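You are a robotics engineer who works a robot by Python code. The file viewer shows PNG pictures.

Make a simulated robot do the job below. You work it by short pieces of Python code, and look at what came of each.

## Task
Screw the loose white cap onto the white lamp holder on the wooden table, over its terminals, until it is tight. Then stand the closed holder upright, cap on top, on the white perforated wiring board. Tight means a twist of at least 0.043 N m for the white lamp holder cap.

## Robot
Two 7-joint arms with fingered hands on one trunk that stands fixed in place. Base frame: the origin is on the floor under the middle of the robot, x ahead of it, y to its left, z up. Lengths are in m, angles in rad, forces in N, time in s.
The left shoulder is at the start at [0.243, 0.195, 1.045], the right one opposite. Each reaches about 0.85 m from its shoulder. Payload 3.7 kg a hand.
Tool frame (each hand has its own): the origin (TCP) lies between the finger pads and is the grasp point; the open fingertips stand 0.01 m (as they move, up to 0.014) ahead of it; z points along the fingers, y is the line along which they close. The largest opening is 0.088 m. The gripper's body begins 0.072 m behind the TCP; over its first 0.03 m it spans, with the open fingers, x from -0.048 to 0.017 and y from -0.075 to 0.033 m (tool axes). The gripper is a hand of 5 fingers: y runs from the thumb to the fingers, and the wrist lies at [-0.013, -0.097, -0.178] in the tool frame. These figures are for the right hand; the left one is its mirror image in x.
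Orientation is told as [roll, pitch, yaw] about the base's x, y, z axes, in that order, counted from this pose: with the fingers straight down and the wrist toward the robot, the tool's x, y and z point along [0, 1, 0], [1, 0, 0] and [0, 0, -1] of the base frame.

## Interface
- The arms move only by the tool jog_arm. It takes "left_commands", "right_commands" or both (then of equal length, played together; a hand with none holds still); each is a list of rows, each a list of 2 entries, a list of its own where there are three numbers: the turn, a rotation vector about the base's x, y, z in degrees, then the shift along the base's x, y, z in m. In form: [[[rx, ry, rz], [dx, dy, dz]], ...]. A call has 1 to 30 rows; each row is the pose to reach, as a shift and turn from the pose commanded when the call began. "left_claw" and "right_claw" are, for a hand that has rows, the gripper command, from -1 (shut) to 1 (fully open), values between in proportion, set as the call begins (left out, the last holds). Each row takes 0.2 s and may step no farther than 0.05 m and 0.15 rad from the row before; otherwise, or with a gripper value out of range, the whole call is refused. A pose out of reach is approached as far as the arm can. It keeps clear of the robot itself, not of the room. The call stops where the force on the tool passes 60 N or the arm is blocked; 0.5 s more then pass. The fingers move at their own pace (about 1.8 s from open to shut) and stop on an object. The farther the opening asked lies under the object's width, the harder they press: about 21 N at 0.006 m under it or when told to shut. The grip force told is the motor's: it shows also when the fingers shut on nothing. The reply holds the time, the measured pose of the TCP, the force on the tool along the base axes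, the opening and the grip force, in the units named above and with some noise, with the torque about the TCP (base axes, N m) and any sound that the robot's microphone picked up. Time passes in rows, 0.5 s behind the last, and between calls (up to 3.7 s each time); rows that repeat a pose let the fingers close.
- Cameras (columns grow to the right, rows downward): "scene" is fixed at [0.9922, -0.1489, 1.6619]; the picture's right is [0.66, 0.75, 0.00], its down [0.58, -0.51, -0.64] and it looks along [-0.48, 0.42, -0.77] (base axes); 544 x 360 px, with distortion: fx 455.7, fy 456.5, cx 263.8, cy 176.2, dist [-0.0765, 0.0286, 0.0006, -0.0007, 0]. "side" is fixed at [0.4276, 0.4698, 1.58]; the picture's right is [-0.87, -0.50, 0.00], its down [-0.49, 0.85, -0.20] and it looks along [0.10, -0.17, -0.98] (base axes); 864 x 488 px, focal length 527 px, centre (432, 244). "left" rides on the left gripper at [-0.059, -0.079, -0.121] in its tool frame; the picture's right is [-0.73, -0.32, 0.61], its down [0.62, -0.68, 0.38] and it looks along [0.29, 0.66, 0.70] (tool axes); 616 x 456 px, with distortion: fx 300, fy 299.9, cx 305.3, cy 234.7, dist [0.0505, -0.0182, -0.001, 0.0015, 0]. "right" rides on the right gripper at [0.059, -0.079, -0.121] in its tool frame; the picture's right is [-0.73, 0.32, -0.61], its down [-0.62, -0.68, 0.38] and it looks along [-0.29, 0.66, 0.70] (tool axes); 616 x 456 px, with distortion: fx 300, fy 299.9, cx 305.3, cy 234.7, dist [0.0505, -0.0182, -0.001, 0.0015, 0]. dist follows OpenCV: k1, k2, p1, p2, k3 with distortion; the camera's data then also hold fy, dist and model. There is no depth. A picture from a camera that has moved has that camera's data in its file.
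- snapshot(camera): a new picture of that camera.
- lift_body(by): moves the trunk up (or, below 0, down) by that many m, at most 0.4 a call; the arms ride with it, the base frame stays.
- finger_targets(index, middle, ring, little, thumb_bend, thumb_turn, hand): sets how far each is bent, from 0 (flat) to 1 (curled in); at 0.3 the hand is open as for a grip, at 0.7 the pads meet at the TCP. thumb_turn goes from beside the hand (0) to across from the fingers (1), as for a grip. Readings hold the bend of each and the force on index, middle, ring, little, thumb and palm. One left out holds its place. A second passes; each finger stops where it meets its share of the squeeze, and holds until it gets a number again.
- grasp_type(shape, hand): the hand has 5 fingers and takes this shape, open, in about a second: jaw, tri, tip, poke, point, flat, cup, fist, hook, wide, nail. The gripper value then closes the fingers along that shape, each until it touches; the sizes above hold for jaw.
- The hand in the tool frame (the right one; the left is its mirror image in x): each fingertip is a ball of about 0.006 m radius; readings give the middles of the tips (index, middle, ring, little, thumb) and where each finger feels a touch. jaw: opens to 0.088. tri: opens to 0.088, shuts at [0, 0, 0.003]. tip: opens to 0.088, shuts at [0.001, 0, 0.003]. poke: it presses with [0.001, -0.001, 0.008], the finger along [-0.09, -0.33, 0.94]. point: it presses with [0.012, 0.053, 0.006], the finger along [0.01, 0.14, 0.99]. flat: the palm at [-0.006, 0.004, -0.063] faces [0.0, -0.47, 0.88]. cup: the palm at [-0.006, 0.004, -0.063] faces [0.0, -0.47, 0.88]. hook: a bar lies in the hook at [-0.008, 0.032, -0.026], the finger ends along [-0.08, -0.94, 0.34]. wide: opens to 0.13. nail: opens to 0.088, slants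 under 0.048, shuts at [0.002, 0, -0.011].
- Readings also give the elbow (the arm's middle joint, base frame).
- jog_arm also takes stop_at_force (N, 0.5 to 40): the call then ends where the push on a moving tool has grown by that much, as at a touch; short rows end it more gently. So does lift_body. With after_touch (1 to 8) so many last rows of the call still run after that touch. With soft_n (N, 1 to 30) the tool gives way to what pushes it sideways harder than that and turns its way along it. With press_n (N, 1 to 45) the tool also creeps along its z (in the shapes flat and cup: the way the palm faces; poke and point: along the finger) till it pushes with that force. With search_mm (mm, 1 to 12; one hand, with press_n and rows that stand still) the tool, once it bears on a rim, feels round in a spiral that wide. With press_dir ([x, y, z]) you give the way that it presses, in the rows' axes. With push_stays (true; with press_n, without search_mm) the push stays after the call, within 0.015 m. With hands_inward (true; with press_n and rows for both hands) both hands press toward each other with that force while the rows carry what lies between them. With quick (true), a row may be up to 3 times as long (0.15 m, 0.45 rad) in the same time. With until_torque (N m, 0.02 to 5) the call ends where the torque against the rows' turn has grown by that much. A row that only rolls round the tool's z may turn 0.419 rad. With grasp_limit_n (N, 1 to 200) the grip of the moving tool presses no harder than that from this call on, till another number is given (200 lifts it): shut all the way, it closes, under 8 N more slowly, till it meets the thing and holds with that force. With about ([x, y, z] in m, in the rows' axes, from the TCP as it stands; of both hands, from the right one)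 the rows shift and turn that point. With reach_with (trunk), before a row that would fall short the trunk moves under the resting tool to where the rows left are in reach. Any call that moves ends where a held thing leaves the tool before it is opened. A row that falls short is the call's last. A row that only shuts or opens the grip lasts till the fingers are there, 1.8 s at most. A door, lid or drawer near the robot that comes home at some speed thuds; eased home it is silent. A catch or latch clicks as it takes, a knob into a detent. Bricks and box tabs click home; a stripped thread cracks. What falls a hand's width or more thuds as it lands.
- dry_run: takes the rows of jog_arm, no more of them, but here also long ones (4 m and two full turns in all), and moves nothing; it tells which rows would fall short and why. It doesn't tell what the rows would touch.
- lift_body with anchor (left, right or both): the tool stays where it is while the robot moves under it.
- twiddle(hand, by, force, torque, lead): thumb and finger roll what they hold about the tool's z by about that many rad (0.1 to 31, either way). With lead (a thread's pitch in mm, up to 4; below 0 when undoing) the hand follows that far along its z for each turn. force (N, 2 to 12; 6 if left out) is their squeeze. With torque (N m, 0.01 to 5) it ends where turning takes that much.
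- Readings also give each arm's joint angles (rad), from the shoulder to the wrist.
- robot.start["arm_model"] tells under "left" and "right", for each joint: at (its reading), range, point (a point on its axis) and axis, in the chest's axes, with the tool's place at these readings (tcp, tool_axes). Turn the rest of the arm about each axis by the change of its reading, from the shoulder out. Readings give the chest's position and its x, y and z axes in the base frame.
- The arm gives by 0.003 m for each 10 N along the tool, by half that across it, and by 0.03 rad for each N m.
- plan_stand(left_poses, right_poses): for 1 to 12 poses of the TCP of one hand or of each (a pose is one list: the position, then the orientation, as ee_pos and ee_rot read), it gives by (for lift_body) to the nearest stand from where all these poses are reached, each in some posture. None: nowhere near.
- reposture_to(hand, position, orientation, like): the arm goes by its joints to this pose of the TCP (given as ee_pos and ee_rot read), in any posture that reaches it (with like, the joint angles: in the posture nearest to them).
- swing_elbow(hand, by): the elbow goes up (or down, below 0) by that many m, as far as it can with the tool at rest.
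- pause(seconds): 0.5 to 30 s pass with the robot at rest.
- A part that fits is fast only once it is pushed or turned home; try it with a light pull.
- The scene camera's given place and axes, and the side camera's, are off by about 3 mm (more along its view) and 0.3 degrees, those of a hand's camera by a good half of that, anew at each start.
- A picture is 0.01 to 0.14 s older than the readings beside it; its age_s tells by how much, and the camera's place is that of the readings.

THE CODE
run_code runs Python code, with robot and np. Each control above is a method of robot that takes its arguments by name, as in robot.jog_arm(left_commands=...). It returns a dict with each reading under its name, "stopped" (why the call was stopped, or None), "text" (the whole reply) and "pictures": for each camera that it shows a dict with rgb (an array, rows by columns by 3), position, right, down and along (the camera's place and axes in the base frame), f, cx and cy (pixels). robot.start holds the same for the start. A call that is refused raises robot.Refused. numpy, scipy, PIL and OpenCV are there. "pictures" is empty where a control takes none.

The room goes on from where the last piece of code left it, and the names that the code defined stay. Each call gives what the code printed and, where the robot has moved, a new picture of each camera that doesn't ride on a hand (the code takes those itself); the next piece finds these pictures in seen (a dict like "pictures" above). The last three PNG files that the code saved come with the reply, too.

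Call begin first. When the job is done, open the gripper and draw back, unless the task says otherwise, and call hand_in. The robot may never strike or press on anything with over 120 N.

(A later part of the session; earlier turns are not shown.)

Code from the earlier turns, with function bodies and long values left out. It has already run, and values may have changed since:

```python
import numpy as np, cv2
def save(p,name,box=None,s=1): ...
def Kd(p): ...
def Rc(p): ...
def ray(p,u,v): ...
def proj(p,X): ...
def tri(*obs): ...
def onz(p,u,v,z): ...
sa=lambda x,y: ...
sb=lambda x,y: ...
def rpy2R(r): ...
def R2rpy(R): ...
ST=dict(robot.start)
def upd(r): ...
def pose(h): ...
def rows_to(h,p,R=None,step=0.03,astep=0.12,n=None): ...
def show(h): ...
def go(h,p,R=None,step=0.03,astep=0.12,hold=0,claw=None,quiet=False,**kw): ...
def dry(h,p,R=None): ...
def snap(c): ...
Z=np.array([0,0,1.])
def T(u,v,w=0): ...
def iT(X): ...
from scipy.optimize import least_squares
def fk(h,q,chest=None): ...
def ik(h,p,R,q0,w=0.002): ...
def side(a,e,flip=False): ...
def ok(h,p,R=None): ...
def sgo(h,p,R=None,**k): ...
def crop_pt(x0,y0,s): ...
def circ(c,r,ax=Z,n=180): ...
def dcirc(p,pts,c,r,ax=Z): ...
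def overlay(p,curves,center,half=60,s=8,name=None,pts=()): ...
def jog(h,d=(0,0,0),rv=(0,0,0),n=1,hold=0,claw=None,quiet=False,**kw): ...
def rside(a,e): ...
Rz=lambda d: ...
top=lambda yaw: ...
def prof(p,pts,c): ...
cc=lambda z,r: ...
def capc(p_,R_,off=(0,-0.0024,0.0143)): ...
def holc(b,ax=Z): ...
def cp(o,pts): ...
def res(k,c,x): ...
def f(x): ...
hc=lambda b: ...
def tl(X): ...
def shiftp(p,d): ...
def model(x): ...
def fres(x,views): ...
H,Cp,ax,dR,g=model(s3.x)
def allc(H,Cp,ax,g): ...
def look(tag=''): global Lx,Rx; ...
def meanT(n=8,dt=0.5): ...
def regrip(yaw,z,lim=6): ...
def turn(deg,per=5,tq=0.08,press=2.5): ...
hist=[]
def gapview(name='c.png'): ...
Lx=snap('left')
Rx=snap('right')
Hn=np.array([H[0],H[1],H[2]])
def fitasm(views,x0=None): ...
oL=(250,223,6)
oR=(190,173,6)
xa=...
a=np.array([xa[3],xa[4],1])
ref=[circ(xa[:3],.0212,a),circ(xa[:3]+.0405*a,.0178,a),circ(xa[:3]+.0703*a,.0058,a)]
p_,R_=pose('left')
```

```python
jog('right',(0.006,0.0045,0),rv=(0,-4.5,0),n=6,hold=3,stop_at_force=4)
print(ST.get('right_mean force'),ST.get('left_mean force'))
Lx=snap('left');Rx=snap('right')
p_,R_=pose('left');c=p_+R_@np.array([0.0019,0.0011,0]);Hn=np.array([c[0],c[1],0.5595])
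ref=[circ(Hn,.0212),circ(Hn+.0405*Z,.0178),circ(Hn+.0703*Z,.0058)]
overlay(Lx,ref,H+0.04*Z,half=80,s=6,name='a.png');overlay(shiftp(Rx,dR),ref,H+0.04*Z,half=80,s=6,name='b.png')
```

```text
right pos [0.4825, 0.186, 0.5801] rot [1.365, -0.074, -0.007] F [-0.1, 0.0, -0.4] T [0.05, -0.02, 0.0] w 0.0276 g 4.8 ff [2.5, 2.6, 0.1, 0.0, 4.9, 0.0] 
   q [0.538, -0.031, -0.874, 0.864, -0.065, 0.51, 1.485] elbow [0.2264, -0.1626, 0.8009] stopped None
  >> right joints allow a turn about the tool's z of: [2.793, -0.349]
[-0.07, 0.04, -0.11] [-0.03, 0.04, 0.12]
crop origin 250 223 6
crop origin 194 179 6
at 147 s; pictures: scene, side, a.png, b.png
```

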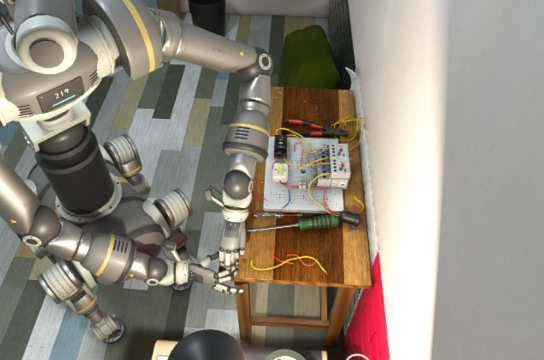

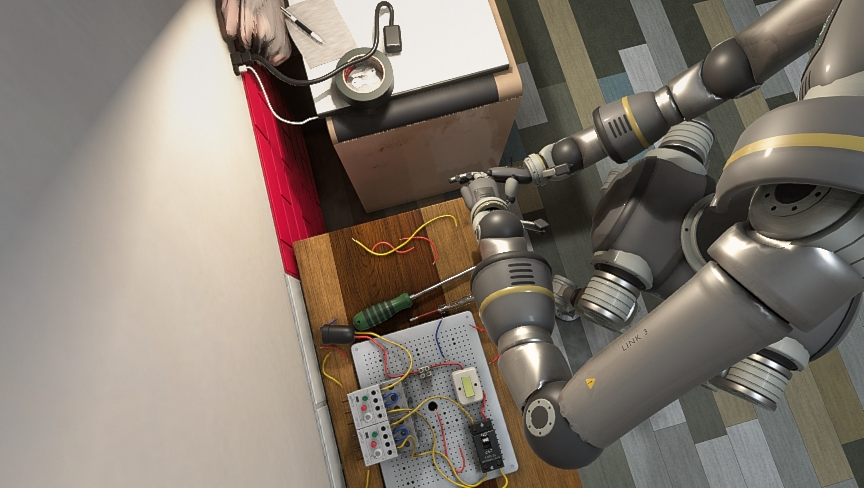

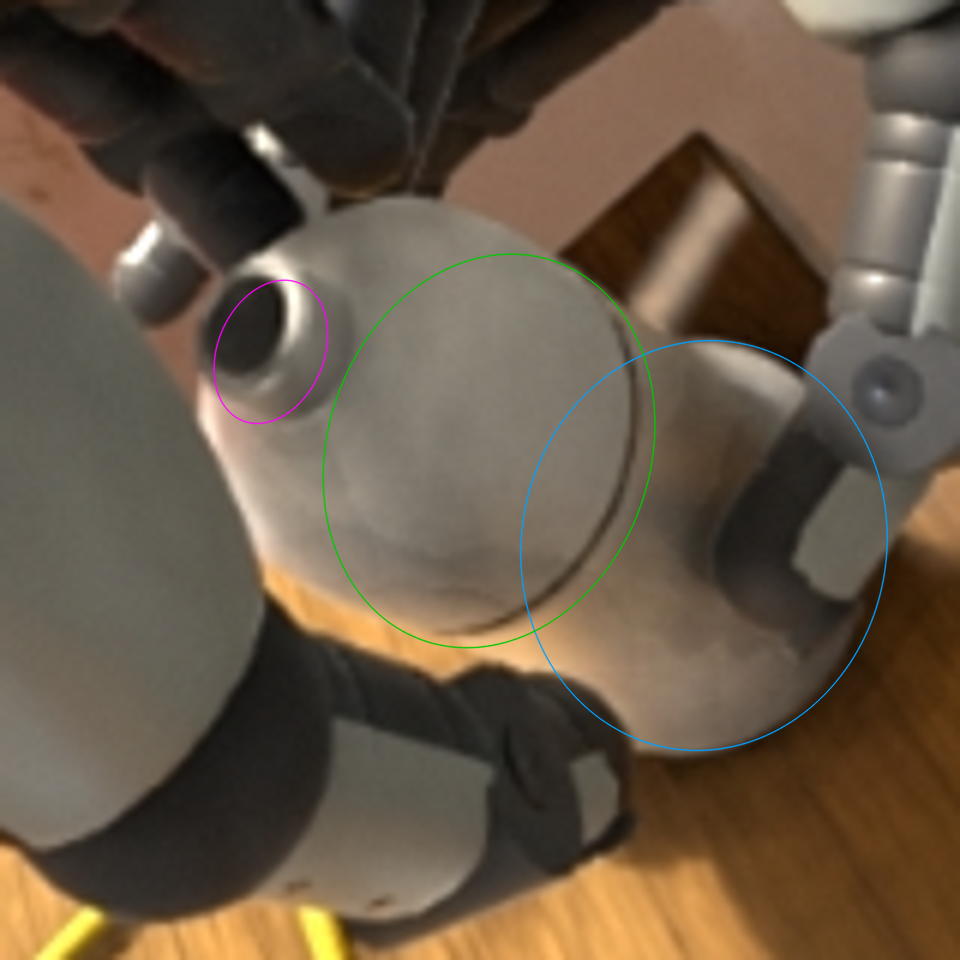

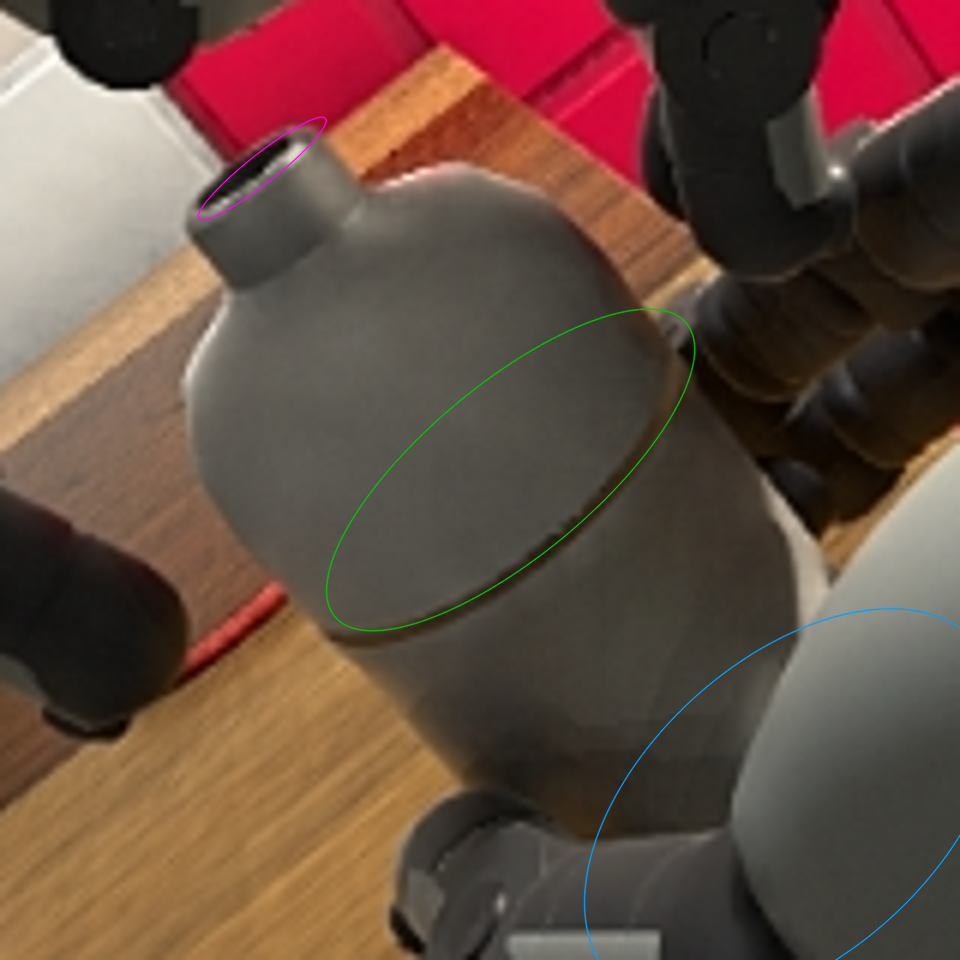

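```python
CC=np.array([0.4807,0.184,0.614])
regrip(25,0.6145,lim=7)
r=turn(65,per=3,tq=0.06,press=2.0)
def gapview(name='c.png'):
    Rx=snap('right');hist.append(Rx['rgb'][215:315,225:325].copy())
    save(np.hstack(hist[-3:]),name,s=5)
gapview()
```

```text
>> left joints allow a turn about the tool's z of: [0.175, -3.491]
  >> left joints allow a turn about the tool's z of: [1.571, -2.094]
left pos [0.4831, 0.1846, 0.6147] rot [-0.004, 0.004, 0.432] F [-0.6, -0.9, -0.5] T [0.0, 0.03, 0.0] w 0.0266 g 5.9 ff [2.6, 2.6, 0.0, 0.1, 5.7, 0.1] 
   q [0.284, 0.536, -0.611, 1.986, -0.281, -1.283, 1.257] elbow [0.1531, 0.3495, 0.8363] stopped None
  >> left joints allow a turn about the tool's z of: [1.571, -2.094]
  mean [0.05, -0.14, 0.16] [-0.01, 0.12, 0.01] [[-0.0072, 0.0144, 0.0029], [0.0073, 0.0139, 0.0025], [0.0211, -0.0048, -0.0536], [0.031, -0.0043, -0.0591], [-0.0002, -0.0271, 0.002]]
left pos [0.4836, 0.1832, 0.6143] rot [0.003, -0.005, -0.701] F [1.7, -3.4, 1.8] T [-0.07, -0.06, 0.02] w 0.0248 g 7.4 ff [5.4, 4.4, 0.1, 0.1, 5.2, 0.1] 
   q [0.644, 0.988, -1.035, 1.913, 0.44, -0.543, 0.375] elbow [0.2331, 0.4573, 0.9329] stopped None
  >> left joints allow a turn about the tool's z of: [4.014, -3.142]
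turned 64.9 right T [0.03, 0.0, -0.02] [2.0, 1.8, 0.0, 0.1, 5.5, 0.0]
at 158 s; pictures: scene, side, c.png
```

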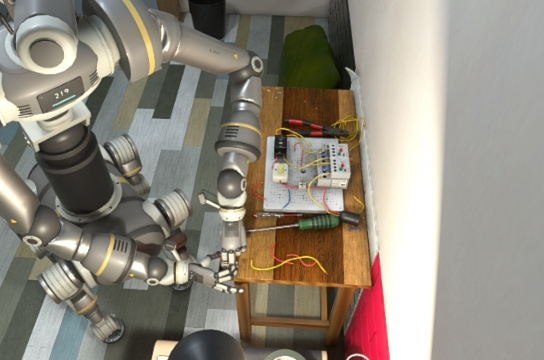

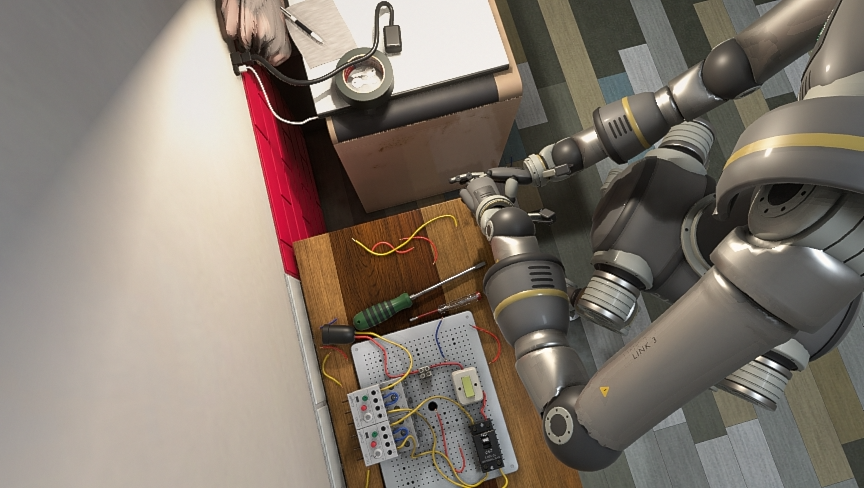

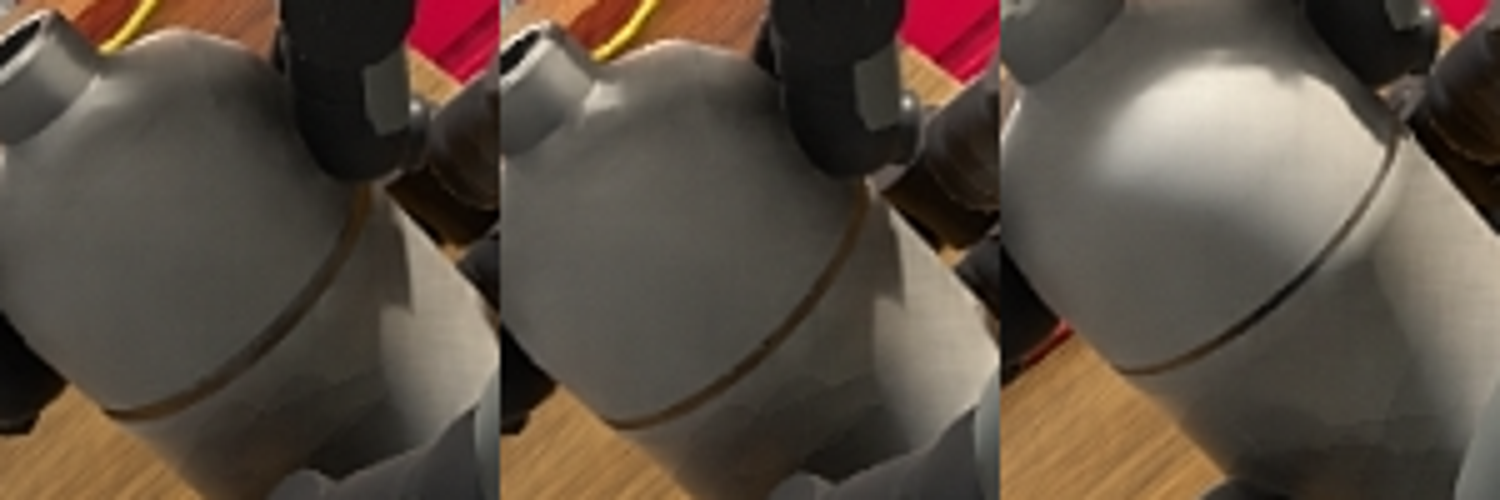

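```python
def tipc():
    t=np.array(ST['left_fingertips'])[[0,1,4]][:,:2]
    A=2*(t[1:]-t[0]);b=(t[1:]**2).sum(1)-(t[0]**2).sum();c=np.linalg.solve(A,b)
    return np.array([0.5*c[0],c[1],0])
def turn(deg,per=5,tq=0.08,press=2.5,ab_t=None):
    p_,R_=pose('left');tc=tipc() if ab_t is None else ab_t;ab=R_@tc;y0=ST['left_ee_rot'][2];print('about',tc,'centre',p_+ab)
    kw=dict(press_n=press) if press else {}
    if tq: kw['until_torque']=tq
    r=jog('left',rv=(0,0,-deg),n=int(np.ceil(deg/per)),hold=1,about=list(ab),**kw)
    print('turned',np.degrees(y0-ST['left_ee_rot'][2]).round(1),'right T',ST['right_ft_torque'],ST['right_finger forces']);return r
CC=np.array([0.4788,0.1825,0.614])
regrip(25,0.614,lim=7)
r=turn(65,per=3,tq=0.06,press=2.0)
gapview()
```

```text
>> left joints allow a turn about the tool's z of: [4.014, -3.142]
  >> left joints allow a turn about the tool's z of: [1.571, -2.094]
left pos [0.4815, 0.1848, 0.6133] rot [-0.001, 0.0, 0.437] F [0.2, 0.8, 0.4] T [0.02, -0.01, 0.0] w 0.0254 g 5.0 ff [2.9, 2.4, 0.1, 0.1, 4.7, 0.1] 
   q [0.255, 0.501, -0.576, 1.983, -0.307, -1.272, 1.225] elbow [0.1473, 0.3425, 0.8304] stopped None
  >> left joints allow a turn about the tool's z of: [1.571, -2.094]
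  mean [0.37, 0.26, 0.19] [-0.42, 0.05, 0.14] [[-0.008, 0.0158, 0.0029], [0.0074, 0.0142, 0.0027], [0.0207, -0.0054, -0.0529], [0.0311, -0.0067, -0.0575], [0.0003, -0.0244, 0.0023]]
about [-0.0011 -0.004   0.    ] centre [0.4784 0.1821 0.6133]
left pos [0.4825, 0.1806, 0.612] rot [0.001, 0.001, -0.693] F [3.2, -1.3, 2.4] T [-0.03, -0.02, -0.01] w 0.0255 g 7.4 ff [4.9, 4.0, 0.0, 0.1, 6.1, 0.0] 
   q [0.618, 0.969, -1.004, 1.911, 0.442, -0.565, 0.358] elbow [0.2277, 0.4556, 0.9297] stopped None
  >> left joints allow a turn about the tool's z of: [4.189, -3.142]
turned 64.7 right T [0.0, -0.03, -0.03] [1.7, 1.7, 0.0, 0.0, 5.3, 0.0]
at 170 s; pictures: scene, side, c.png
```

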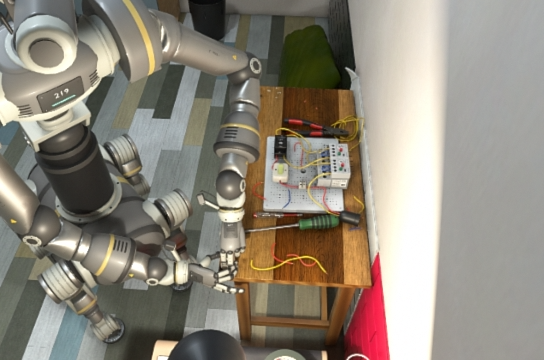

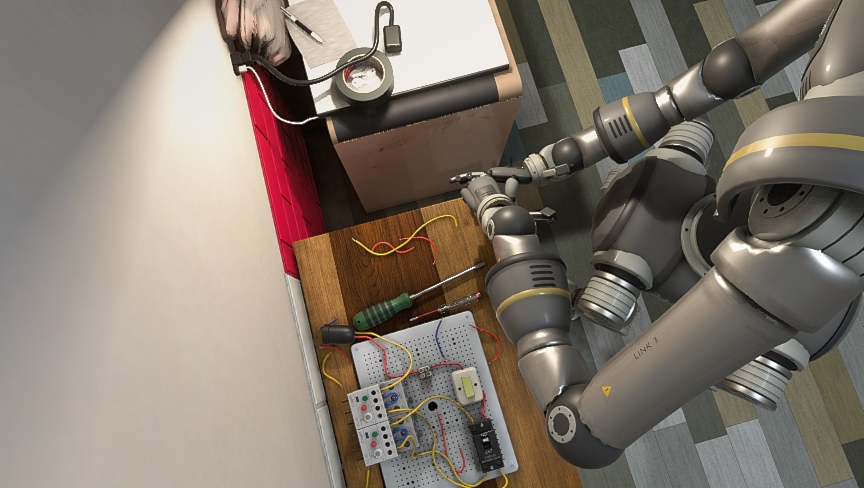

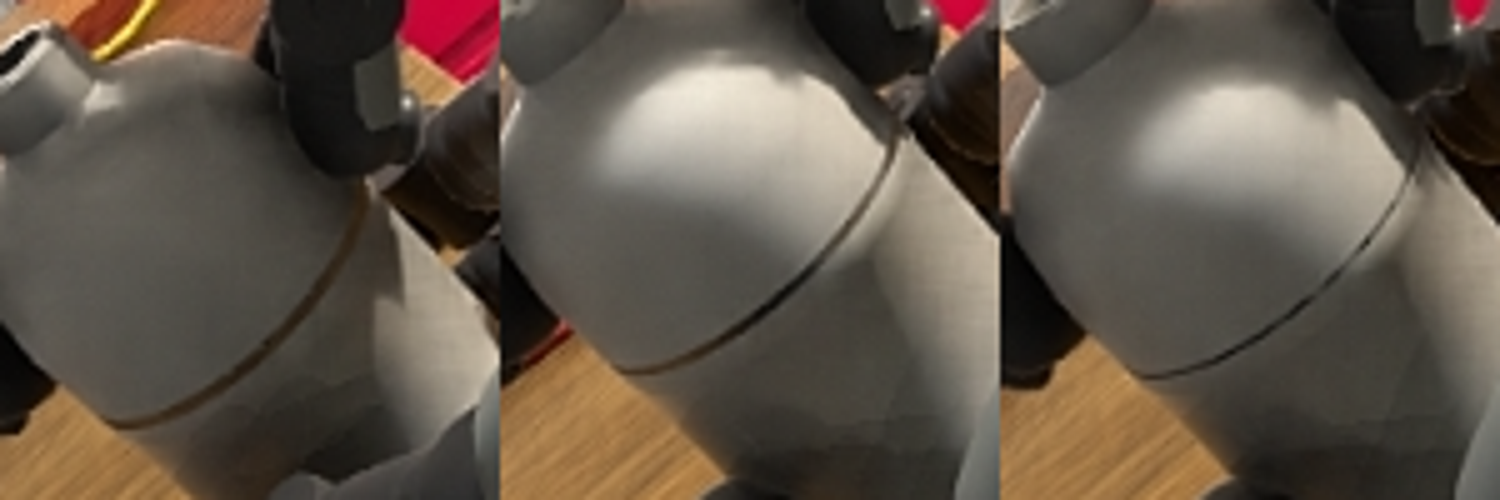

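```python
CC=np.array([0.4792,0.1822,0.614])
regrip(25,0.614,lim=7)
m0=meanT(10)
r=turn(56,per=2,tq=0.06,press=2.0)
m1=meanT(10)
gapview()
```

```text
>> left joints allow a turn about the tool's z of: [4.189, -3.142]
  >> left joints allow a turn about the tool's z of: [5.236, -2.094]
left pos [0.4807, 0.183, 0.6133] rot [0.004, 0.003, 0.433] F [0.3, 0.7, 0.4] T [-0.02, 0.01, 0.0] w 0.0266 g 5.2 ff [2.7, 2.7, 0.0, 0.0, 4.7, 0.0] 
   q [0.237, 0.469, -0.545, 1.981, -0.316, -1.265, 1.183] elbow [0.1389, 0.3341, 0.8289] stopped None
  >> left joints allow a turn about the tool's z of: [5.236, -2.094]
  mean [0.35, 0.16, 0.12] [-0.16, -0.02, 0.13] [[-0.0074, 0.0169, 0.0026], [0.0074, 0.0154, 0.0034], [0.0206, -0.005, -0.0527], [0.0301, -0.0062, -0.057], [-0.0002, -0.0235, 0.0028]]
Tl [-0.006  0.006 -0.001] Tr [-0.003 -0.008  0.004] Fl [0.52 0.49 0.49] Fr [-0.68 -0.31  0.04] sd [0.019 0.019]
about [-0.0022 -0.0025  0.    ] centre [0.4794 0.18   0.6133]
left pos [0.4831, 0.1796, 0.6111] rot [0.0, -0.001, -0.548] F [-1.1, -3.1, 2.2] T [-0.04, -0.02, 0.04] w 0.0266 g 7.0 ff [5.2, 2.7, 0.0, 0.0, 6.8, 0.0] 
   q [0.489, 0.908, -0.86, 1.934, 0.305, -0.649, 0.494] elbow [0.2054, 0.4441, 0.9102] stopped None
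  >> left joints allow a turn about the tool's z of: [4.189, -3.142]
turned 56.2 right T [0.01, 0.03, -0.07] [1.8, 1.6, 0.1, 0.0, 3.9, 0.1]
Tl [-0.017 -0.009  0.053] Tr [ 0.001 -0.002 -0.039] Fl [-0.21 -1.97  2.56] Fr [0.04 2.38 0.52] sd [0.015 0.018]
at 197 s; pictures: scene, side, c.png
```

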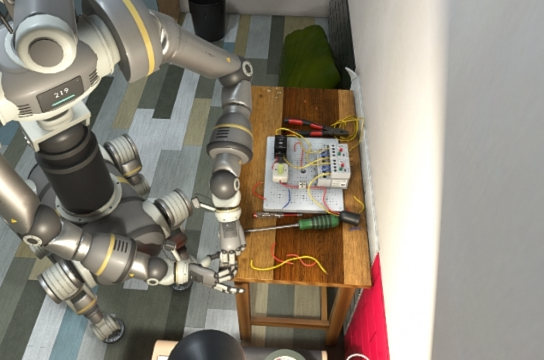

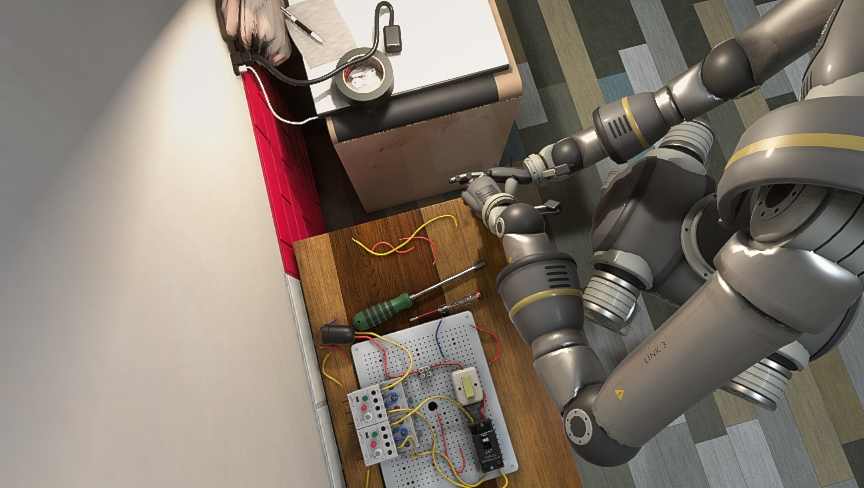

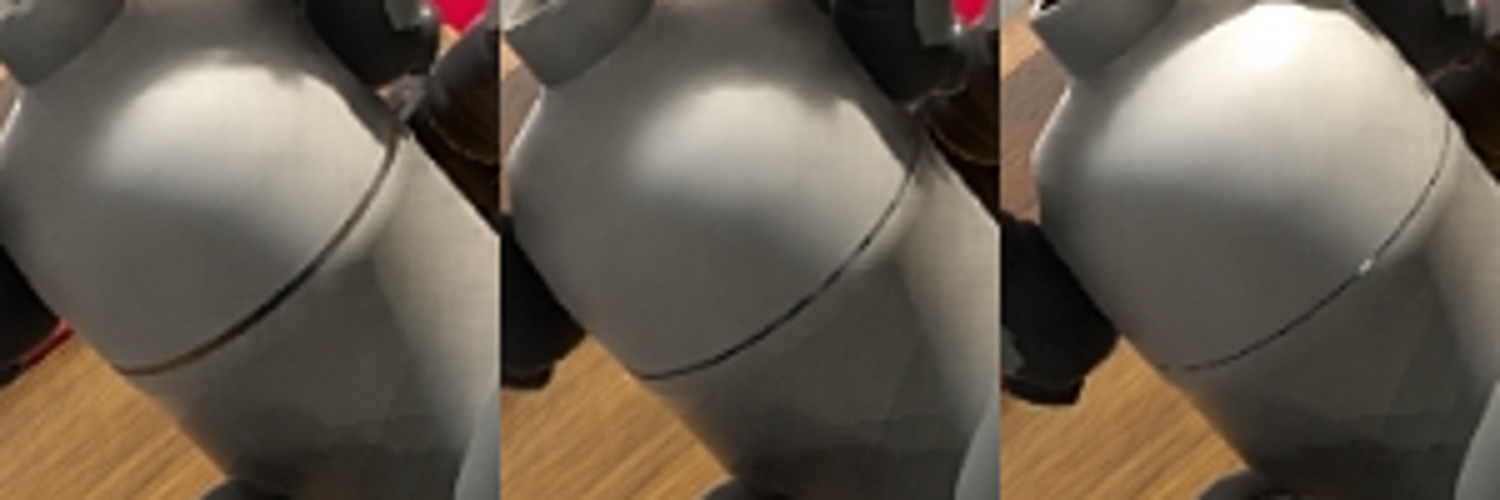

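```python
def twist(m):
    p_,R_=pose('left');r_=R_@np.array([0,tipc()[1],0]);return m[2]-(r_[0]*m[7]-r_[1]*m[6])
for k in range(3):
    r=turn(4,per=1,tq=None,press=None,ab_t=np.array([0,-0.003,0]))
    m=meanT(12);print('TWIST',round(twist(m),3),ST['left_fingertips'][4],ST['right_fingertips'][4])
    if twist(m)>0.07:break
gapview()
```

```text
about [ 0.    -0.003  0.   ] centre [0.4804 0.1812 0.6112]
left pos [0.482, 0.1799, 0.6124] rot [-0.002, -0.002, -0.613] F [-0.5, -1.8, 1.6] T [0.0, -0.02, 0.03] w 0.0262 g 7.0 ff [5.5, 3.0, 0.0, 0.0, 6.5, 0.1] 
   q [0.532, 0.934, -0.906, 1.923, 0.375, -0.609, 0.422] elbow [0.2135, 0.4476, 0.9184] stopped None
  >> left joints allow a turn about the tool's z of: [4.189, -3.142]
turned 3.8 right T [0.0, -0.01, -0.09] [1.6, 1.0, 0.1, 0.1, 4.0, 0.0]
Tl [-0.029 -0.015  0.065] Tr [-0.002 -0.001 -0.049] Fl [ 0.13 -2.53  2.11] Fr [-0.32  2.97  0.56] sd [0.019 0.011]
TWIST 0.061 [-0.0007, -0.0226, 0.0016] [0.0045, -0.0225, -0.0005]
about [ 0.    -0.003  0.   ] centre [0.4796 0.1813 0.6123]
left pos [0.4817, 0.1794, 0.6123] rot [-0.001, -0.002, -0.683] F [0.8, -3.5, 1.8] T [-0.09, 0.0, 0.06] w 0.0264 g 7.4 ff [5.8, 3.2, 0.1, 0.0, 6.1, 0.1] 
   q [0.581, 0.955, -0.958, 1.911, 0.447, -0.572, 0.34] elbow [0.2242, 0.4542, 0.9244] stopped None
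  >> left joints allow a turn about the tool's z of: [4.189, -3.142]
turned 4.0 right T [0.01, 0.04, -0.03] [1.4, 0.9, 0.0, 0.1, 4.4, 0.1]
Tl [-0.051 -0.017  0.078] Tr [-0.01   0.007 -0.07 ] Fl [ 0.63 -3.18  2.21] Fr [-1.    3.36  0.65] sd [0.023 0.019]
TWIST 0.074 [-0.0007, -0.0226, 0.0016] [0.0045, -0.0225, -0.0005]
at 211 s; pictures: scene, side, c.png
```

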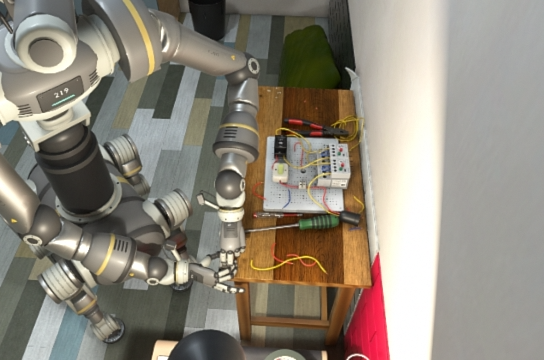

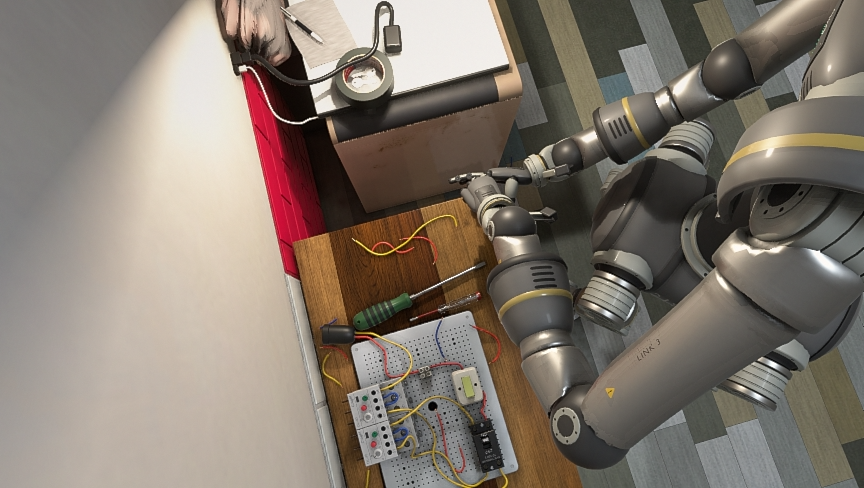

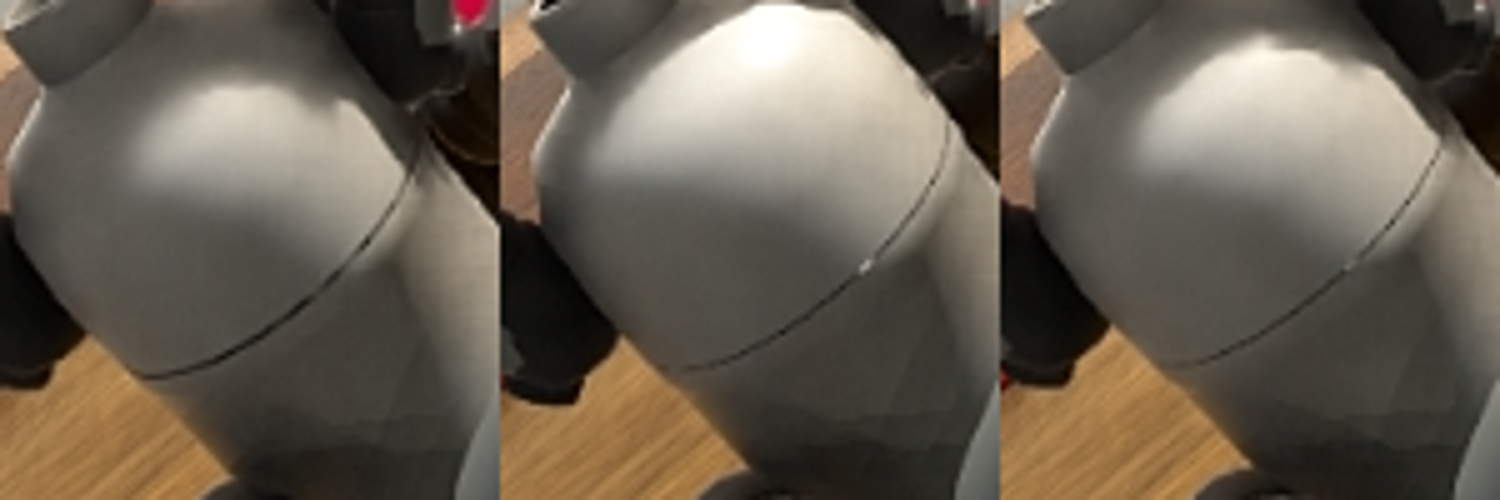

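```python
print(ST['left_touch'],ST['right_touch'],ST['right_fingertips'])
look()
CC=np.array([0.4795,0.1815,0.614])
regrip(10,0.614,lim=7)
m0=meanT(8)
for k in range(6):
    r=turn(4,per=1,tq=None,press=None,ab_t=np.array([0,tipc()[1],0]))
    m=meanT(10);print('TWIST',round(twist(m),3),ST['left_fingertips'][4],ST['right_fingertips'][4])
    if twist(m)>0.065:break
gapview()
```

```text
[[-0.0078, 0.0139, 0.0032], [0.0035, 0.0115, 0.003], None, None, [-0.0015, -0.0179, 0.0026]] [[0.0039, 0.0099, -0.0014], [-0.0099, 0.0107, 0.0016], None, None, [0.0026, -0.0214, -0.0043]] [[0.0054, 0.0122, 0.0042], [-0.0088, 0.0148, 0.0028], [-0.0275, 0.0814, -0.0208], [-0.0438, 0.0636, -0.0302], [0.0045, -0.0225, -0.0005]]
crop origin 242 228 5
crop origin 201 180 6
  >> left joints allow a turn about the tool's z of: [4.189, -3.142]
  >> stopped in row 3 (right hand): the held thing left the tool; the commanded pose is now the measured one
  >> left joints allow a turn about the tool's z of: [5.061, -2.443]
left pos [0.4811, 0.1823, 0.6142] rot [-0.002, 0.0, 0.175] F [1.2, 0.3, 0.0] T [0.01, 0.02, -0.02] w 0.0001 g 7.1 ff [0.0, 0.1, 0.1, 0.1, 0.1, 0.0] 
   q [0.237, 0.578, -0.567, 1.995, -0.194, -1.096, 1.021] elbow [0.1463, 0.3622, 0.846] stopped None
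  >> left joints allow a turn about the tool's z of: [5.061, -2.443]
  mean [0.11, -0.03, -0.18] [-0.05, 0.03, 0.07] [[-0.0079, 0.0016, 0.0038], [0.0076, 0.0014, 0.0034], [0.0211, -0.0034, -0.0555], [0.0304, -0.0038, -0.0587], [0.0004, -0.004, 0.0015]]
Tl [-0.003  0.     0.001] Tr [ 0.008  0.001 -0.002] Fl [-0.03 -0.03 -0.05] Fr [-0.07  0.02  0.07] sd [0.015 0.012]
about [0.     0.0042 0.    ] centre [0.4853 0.183  0.6142]
left pos [0.4812, 0.1823, 0.614] rot [0.0, -0.001, 0.107] F [0.3, -0.5, -0.6] T [-0.04, 0.01, -0.01] w 0.0001 g 7.3 ff [0.1, 0.0, 0.1, 0.1, 0.0, 0.1] 
   q [0.246, 0.613, -0.581, 1.995, -0.154, -1.054, 0.979] elbow [0.1457, 0.3718, 0.8524] stopped None
  >> left joints allow a turn about the tool's z of: [4.887, -2.443]
turned 3.9 right T [0.0, -0.01, 0.03] [0.1, 0.0, 0.0, 0.0, 0.1, 0.0]
Tl [ 0.003 -0.01  -0.009] Tr [ 0.013  0.008 -0.005] Fl [0.01 0.03 0.07] Fr [ 0.04 -0.04 -0.04] sd [0.017 0.014]
TWIST -0.009 [0.0004, -0.004, 0.0015] [0.005, -0.0078, -0.0121]
about [0.     0.0042 0.    ] centre [0.4854 0.1828 0.6139]
left pos [0.4801, 0.1844, 0.6134] rot [0.002, 0.0, 0.033] F [0.2, -0.7, 0.5] T [-0.01, 0.01, 0.02] w 0.0001 g 7.2 ff [0.0, 0.1, 0.0, 0.0, 0.1, 0.1] 
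   q [0.255, 0.648, -0.595, 1.997, -0.115, -1.011, 0.937] elbow [0.1488, 0.3851, 0.8555] stopped None
  >> left joints allow a turn about the tool's z of: [4.887, -2.443]
turned 4.2 right T [-0.02, -0.01, -0.02] [0.1, 0.1, 0.1, 0.0, 0.0, 0.0]
Tl [ 0.002 -0.001  0.01 ] Tr [-0.     0.003 -0.007] Fl [ 0.02 -0.13 -0.07] Fr [ 0.04 -0.02  0.03] sd [0.024 0.014]
TWIST 0.011 [0.0004, -0.004, 0.0015] [0.005, -0.0078, -0.0121]
about [0.     0.0042 0.    ] centre [0.4844 0.1846 0.6134]
left pos [0.4799, 0.1842, 0.6133] rot [0.001, 0.001, -0.035] F [-0.5, -0.2, 0.0] T [0.0, 0.05, -0.01] w 0.0001 g 7.3 ff [0.0, 0.1, 0.0, 0.1, 0.1, 0.1] 
   q [0.269, 0.682, -0.614, 1.995, -0.073, -0.965, 0.894] elbow [0.1566, 0.3926, 0.8631] stopped None
  >> left joints allow a turn about the tool's z of: [4.712, -2.618]
turned 4.1 right T [-0.01, 0.04, 0.0] [0.1, 0.0, 0.1, 0.0, 0.1, 0.0]
Tl [-0.005  0.002  0.009] Tr [-0.     0.002  0.01 ] Fl [ 0.04  0.04 -0.1 ] Fr [ 0.07 -0.06 -0.02] sd [0.016 0.022]
TWIST 0.009 [0.0004, -0.004, 0.0015] [0.005, -0.0078, -0.0121]
about [0.     0.0042 0.    ] centre [0.4843 0.1843 0.6134]
left pos [0.4816, 0.1822, 0.6143] rot [0.002, -0.002, -0.102] F [0.0, -0.3, -0.4] T [0.0, 0.02, -0.01] w 0.0001 g 6.8 ff [0.0, 0.0, 0.0, 0.0, 0.0, 0.0] 
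   q [0.286, 0.714, -0.632, 1.99, -0.031, -0.925, 0.848] elbow [0.1612, 0.4004, 0.8716] stopped None
  >> left joints allow a turn about the tool's z of: [4.712, -2.618]
turned 3.8 right T [0.01, -0.02, 0.01] [0.2, 0.0, 0.0, 0.0, 0.1, 0.1]
Tl [ 0.     0.001 -0.001] Tr [-0.003  0.005 -0.004] Fl [ 0.06 -0.02 -0.07] Fr [ 0.02 -0.04  0.02] sd [0.016 0.019]
TWIST -0.001 [0.0004, -0.004, 0.0015] [0.005, -0.0078, -0.0121]
about [0.     0.0042 0.    ] centre [0.4855 0.1818 0.6142]
left pos [0.4813, 0.1827, 0.6126] rot [0.005, 0.002, -0.173] F [0.1, 0.5, -0.7] T [-0.01, 0.01, 0.01] w 0.0001 g 7.0 ff [0.1, 0.0, 0.0, 0.0, 0.1, 0.1] 
   q [0.304, 0.75, -0.654, 1.984, 0.016, -0.88, 0.799] elbow [0.1636, 0.4103, 0.8746] stopped None
  >> left joints allow a turn about the tool's z of: [4.712, -2.793]
turned 4.2 right T [0.02, 0.0, -0.03] [0.0, 0.1, 0.0, 0.0, 0.1, 0.0]
Tl [ 0.002 -0.011  0.005] Tr [-0.004 -0.001 -0.004] Fl [-0.01  0.04  0.08] Fr [0.04 0.14 0.03] sd [0.016 0.017]
TWIST 0.005 [0.0004, -0.004, 0.0015] [0.005, -0.0078, -0.0121]
about [0.     0.0042 0.    ] centre [0.4847 0.1823 0.6131]
left pos [0.4811, 0.183, 0.6133] rot [-0.002, 0.004, -0.246] F [-0.4, 0.2, 0.8] T [0.03, -0.03, 0.0] w 0.0001 g 6.2 ff [0.1, 0.0, 0.0, 0.0, 0.0, 0.0] 
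   q [0.33, 0.785, -0.682, 1.977, 0.077, -0.833, 0.744] elbow [0.1727, 0.4167, 0.8838] stopped None
  >> left joints allow a turn about the tool's z of: [4.538, -2.793]
turned 4.2 right T [0.0, -0.01, 0.0] [0.1, 0.0, 0.0, 0.1, 0.1, 0.1]
Tl [ 0.004 -0.007 -0.008] Tr [ 0.002 -0.003 -0.006] Fl [ 0.06 -0.06 -0.02] Fr [-0.02  0.09  0.05] sd [0.016 0.021]
TWIST -0.008 [0.0004, -0.004, 0.0015] [0.005, -0.0078, -0.0121]
at 261 s; pictures: scene, side, a.png, b.png, c.png
```

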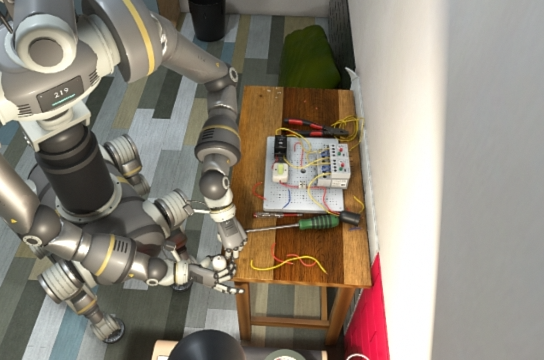

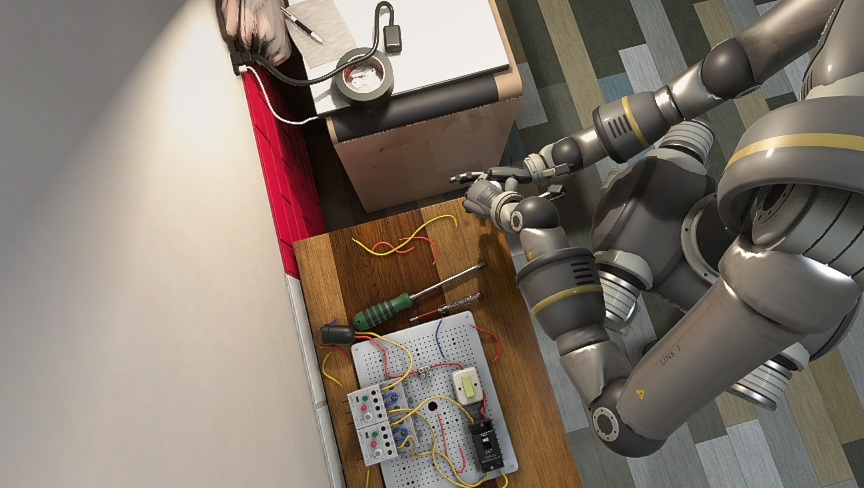

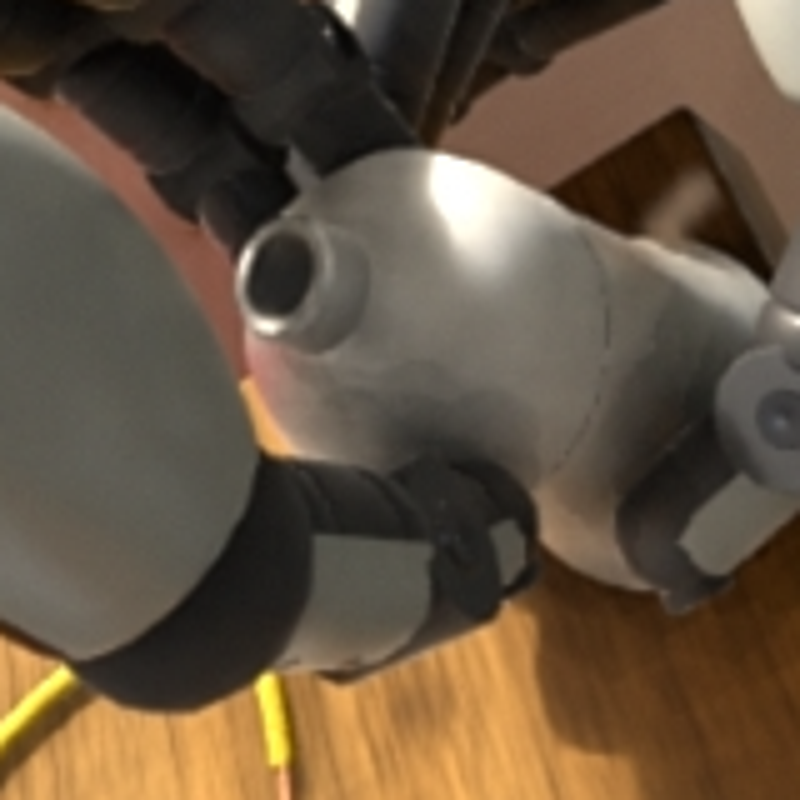

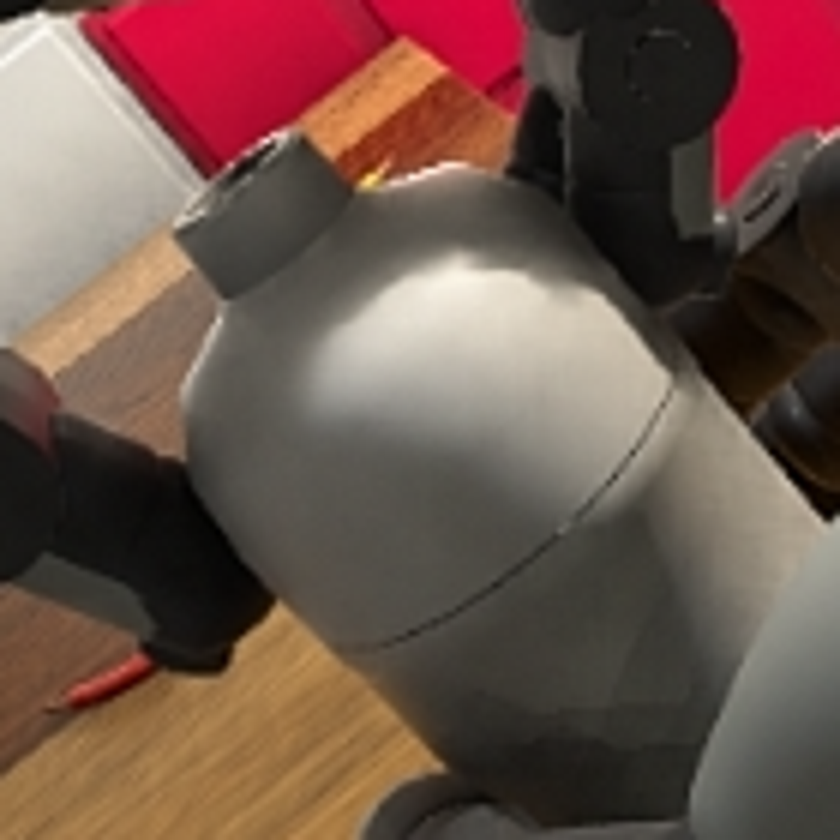

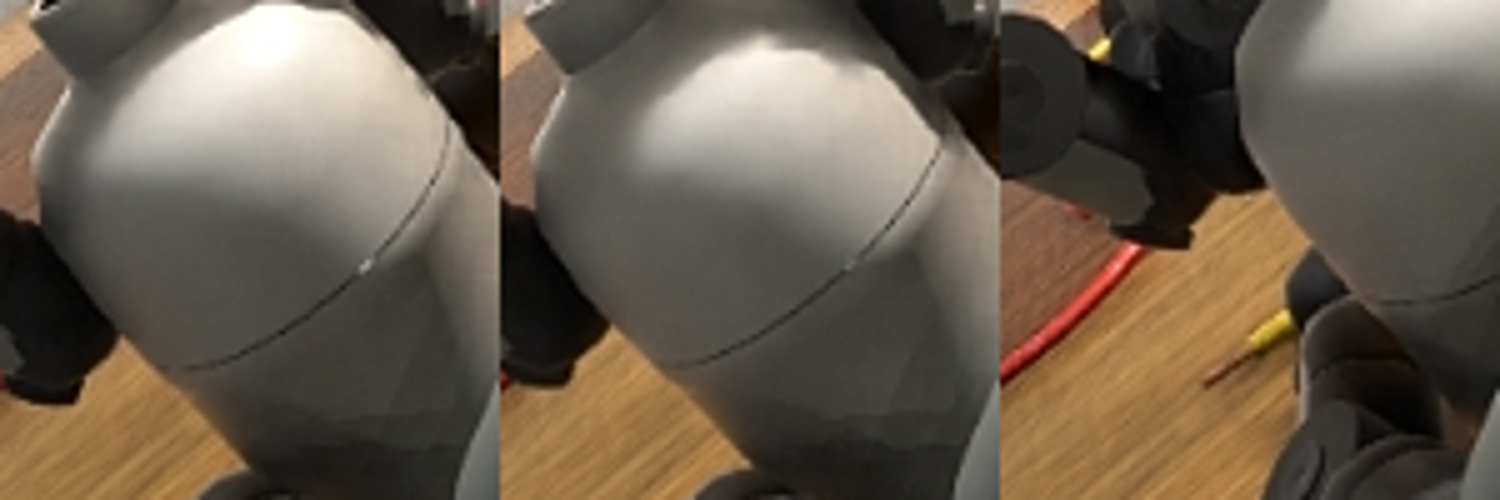

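```python
print(r['text'])
Lx=snap('left');Rx=snap('right');Sc=snap('scene');Sx=snap('side')
save(Lx,'a.png',(220,130,520,430),3.3);save(Rx,'b.png',(170,120,470,420),3.3)
overlay(Sc,[],H+0.02*Z+[0,-.02,0],half=30,s=14,name='c.png');
```

```text
t: 256.0
left_ee_pos: [0.4811, 0.183, 0.6133]
left_ee_rot: [-0.002, 0.004, -0.246]
left_force: [-0.4, 0.2, 0.8]
left_ft_torque: [0.03, -0.03, 0.0]
left_width: 0.0001
left_grasp_force: 6.2
left_shape: tri
left_bend: [0.71, 0.71, 1.0, 1.0, 0.71, 1.0]
left_finger forces: [0.1, 0.0, 0.0, 0.0, 0.0, 0.0]
left_fingertips: [[-0.0079, 0.0016, 0.0038], [0.0076, 0.0014, 0.0034], [0.0211, -0.0034, -0.0555], [0.0304, -0.0038, -0.0587], [0.0004, -0.004, 0.0015]]
left_joint angles: [0.33, 0.785, -0.682, 1.977, 0.077, -0.833, 0.744]
left_elbow: [0.1727, 0.4167, 0.8838]
right_ee_pos: [0.4813, 0.1854, 0.5794]
right_ee_rot: [1.365, -0.074, -0.007]
right_force: [-0.6, 0.9, -0.2]
right_ft_torque: [0.0, -0.01, 0.0]
right_width: 0.0028
right_grasp_force: 0.0
right_shape: fingers
right_bend: [0.72, 0.66, 0.0, 0.02, 1.0, 0.99]
right_finger forces: [0.1, 0.0, 0.0, 0.1, 0.1, 0.1]
right_fingertips: [[0.0053, 0.005, -0.0001], [-0.0081, 0.0106, 0.0034], [-0.0275, 0.0814, -0.0208], [-0.0438, 0.0636, -0.0302], [0.005, -0.0078, -0.0121]]
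right_joint angles: [0.539, -0.033, -0.874, 0.852, -0.063, 0.517, 1.487]
right_elbow: [0.2266, -0.1633, 0.802]
left joints allow a turn about the tool's z of: [4.538, -2.793]
trunk travel left (down, up): [-0.155, 0.26]
chest position: [0.1598, -0.0011, 1.1403]
chest axes: [[0.9017, 0.0, -0.4324], [0.0, 1.0, 0.0], [0.4324, 0.0, 0.9017]]
crop origin 195 234 14
at 261 s; pictures: a.png, b.png, c.png
```

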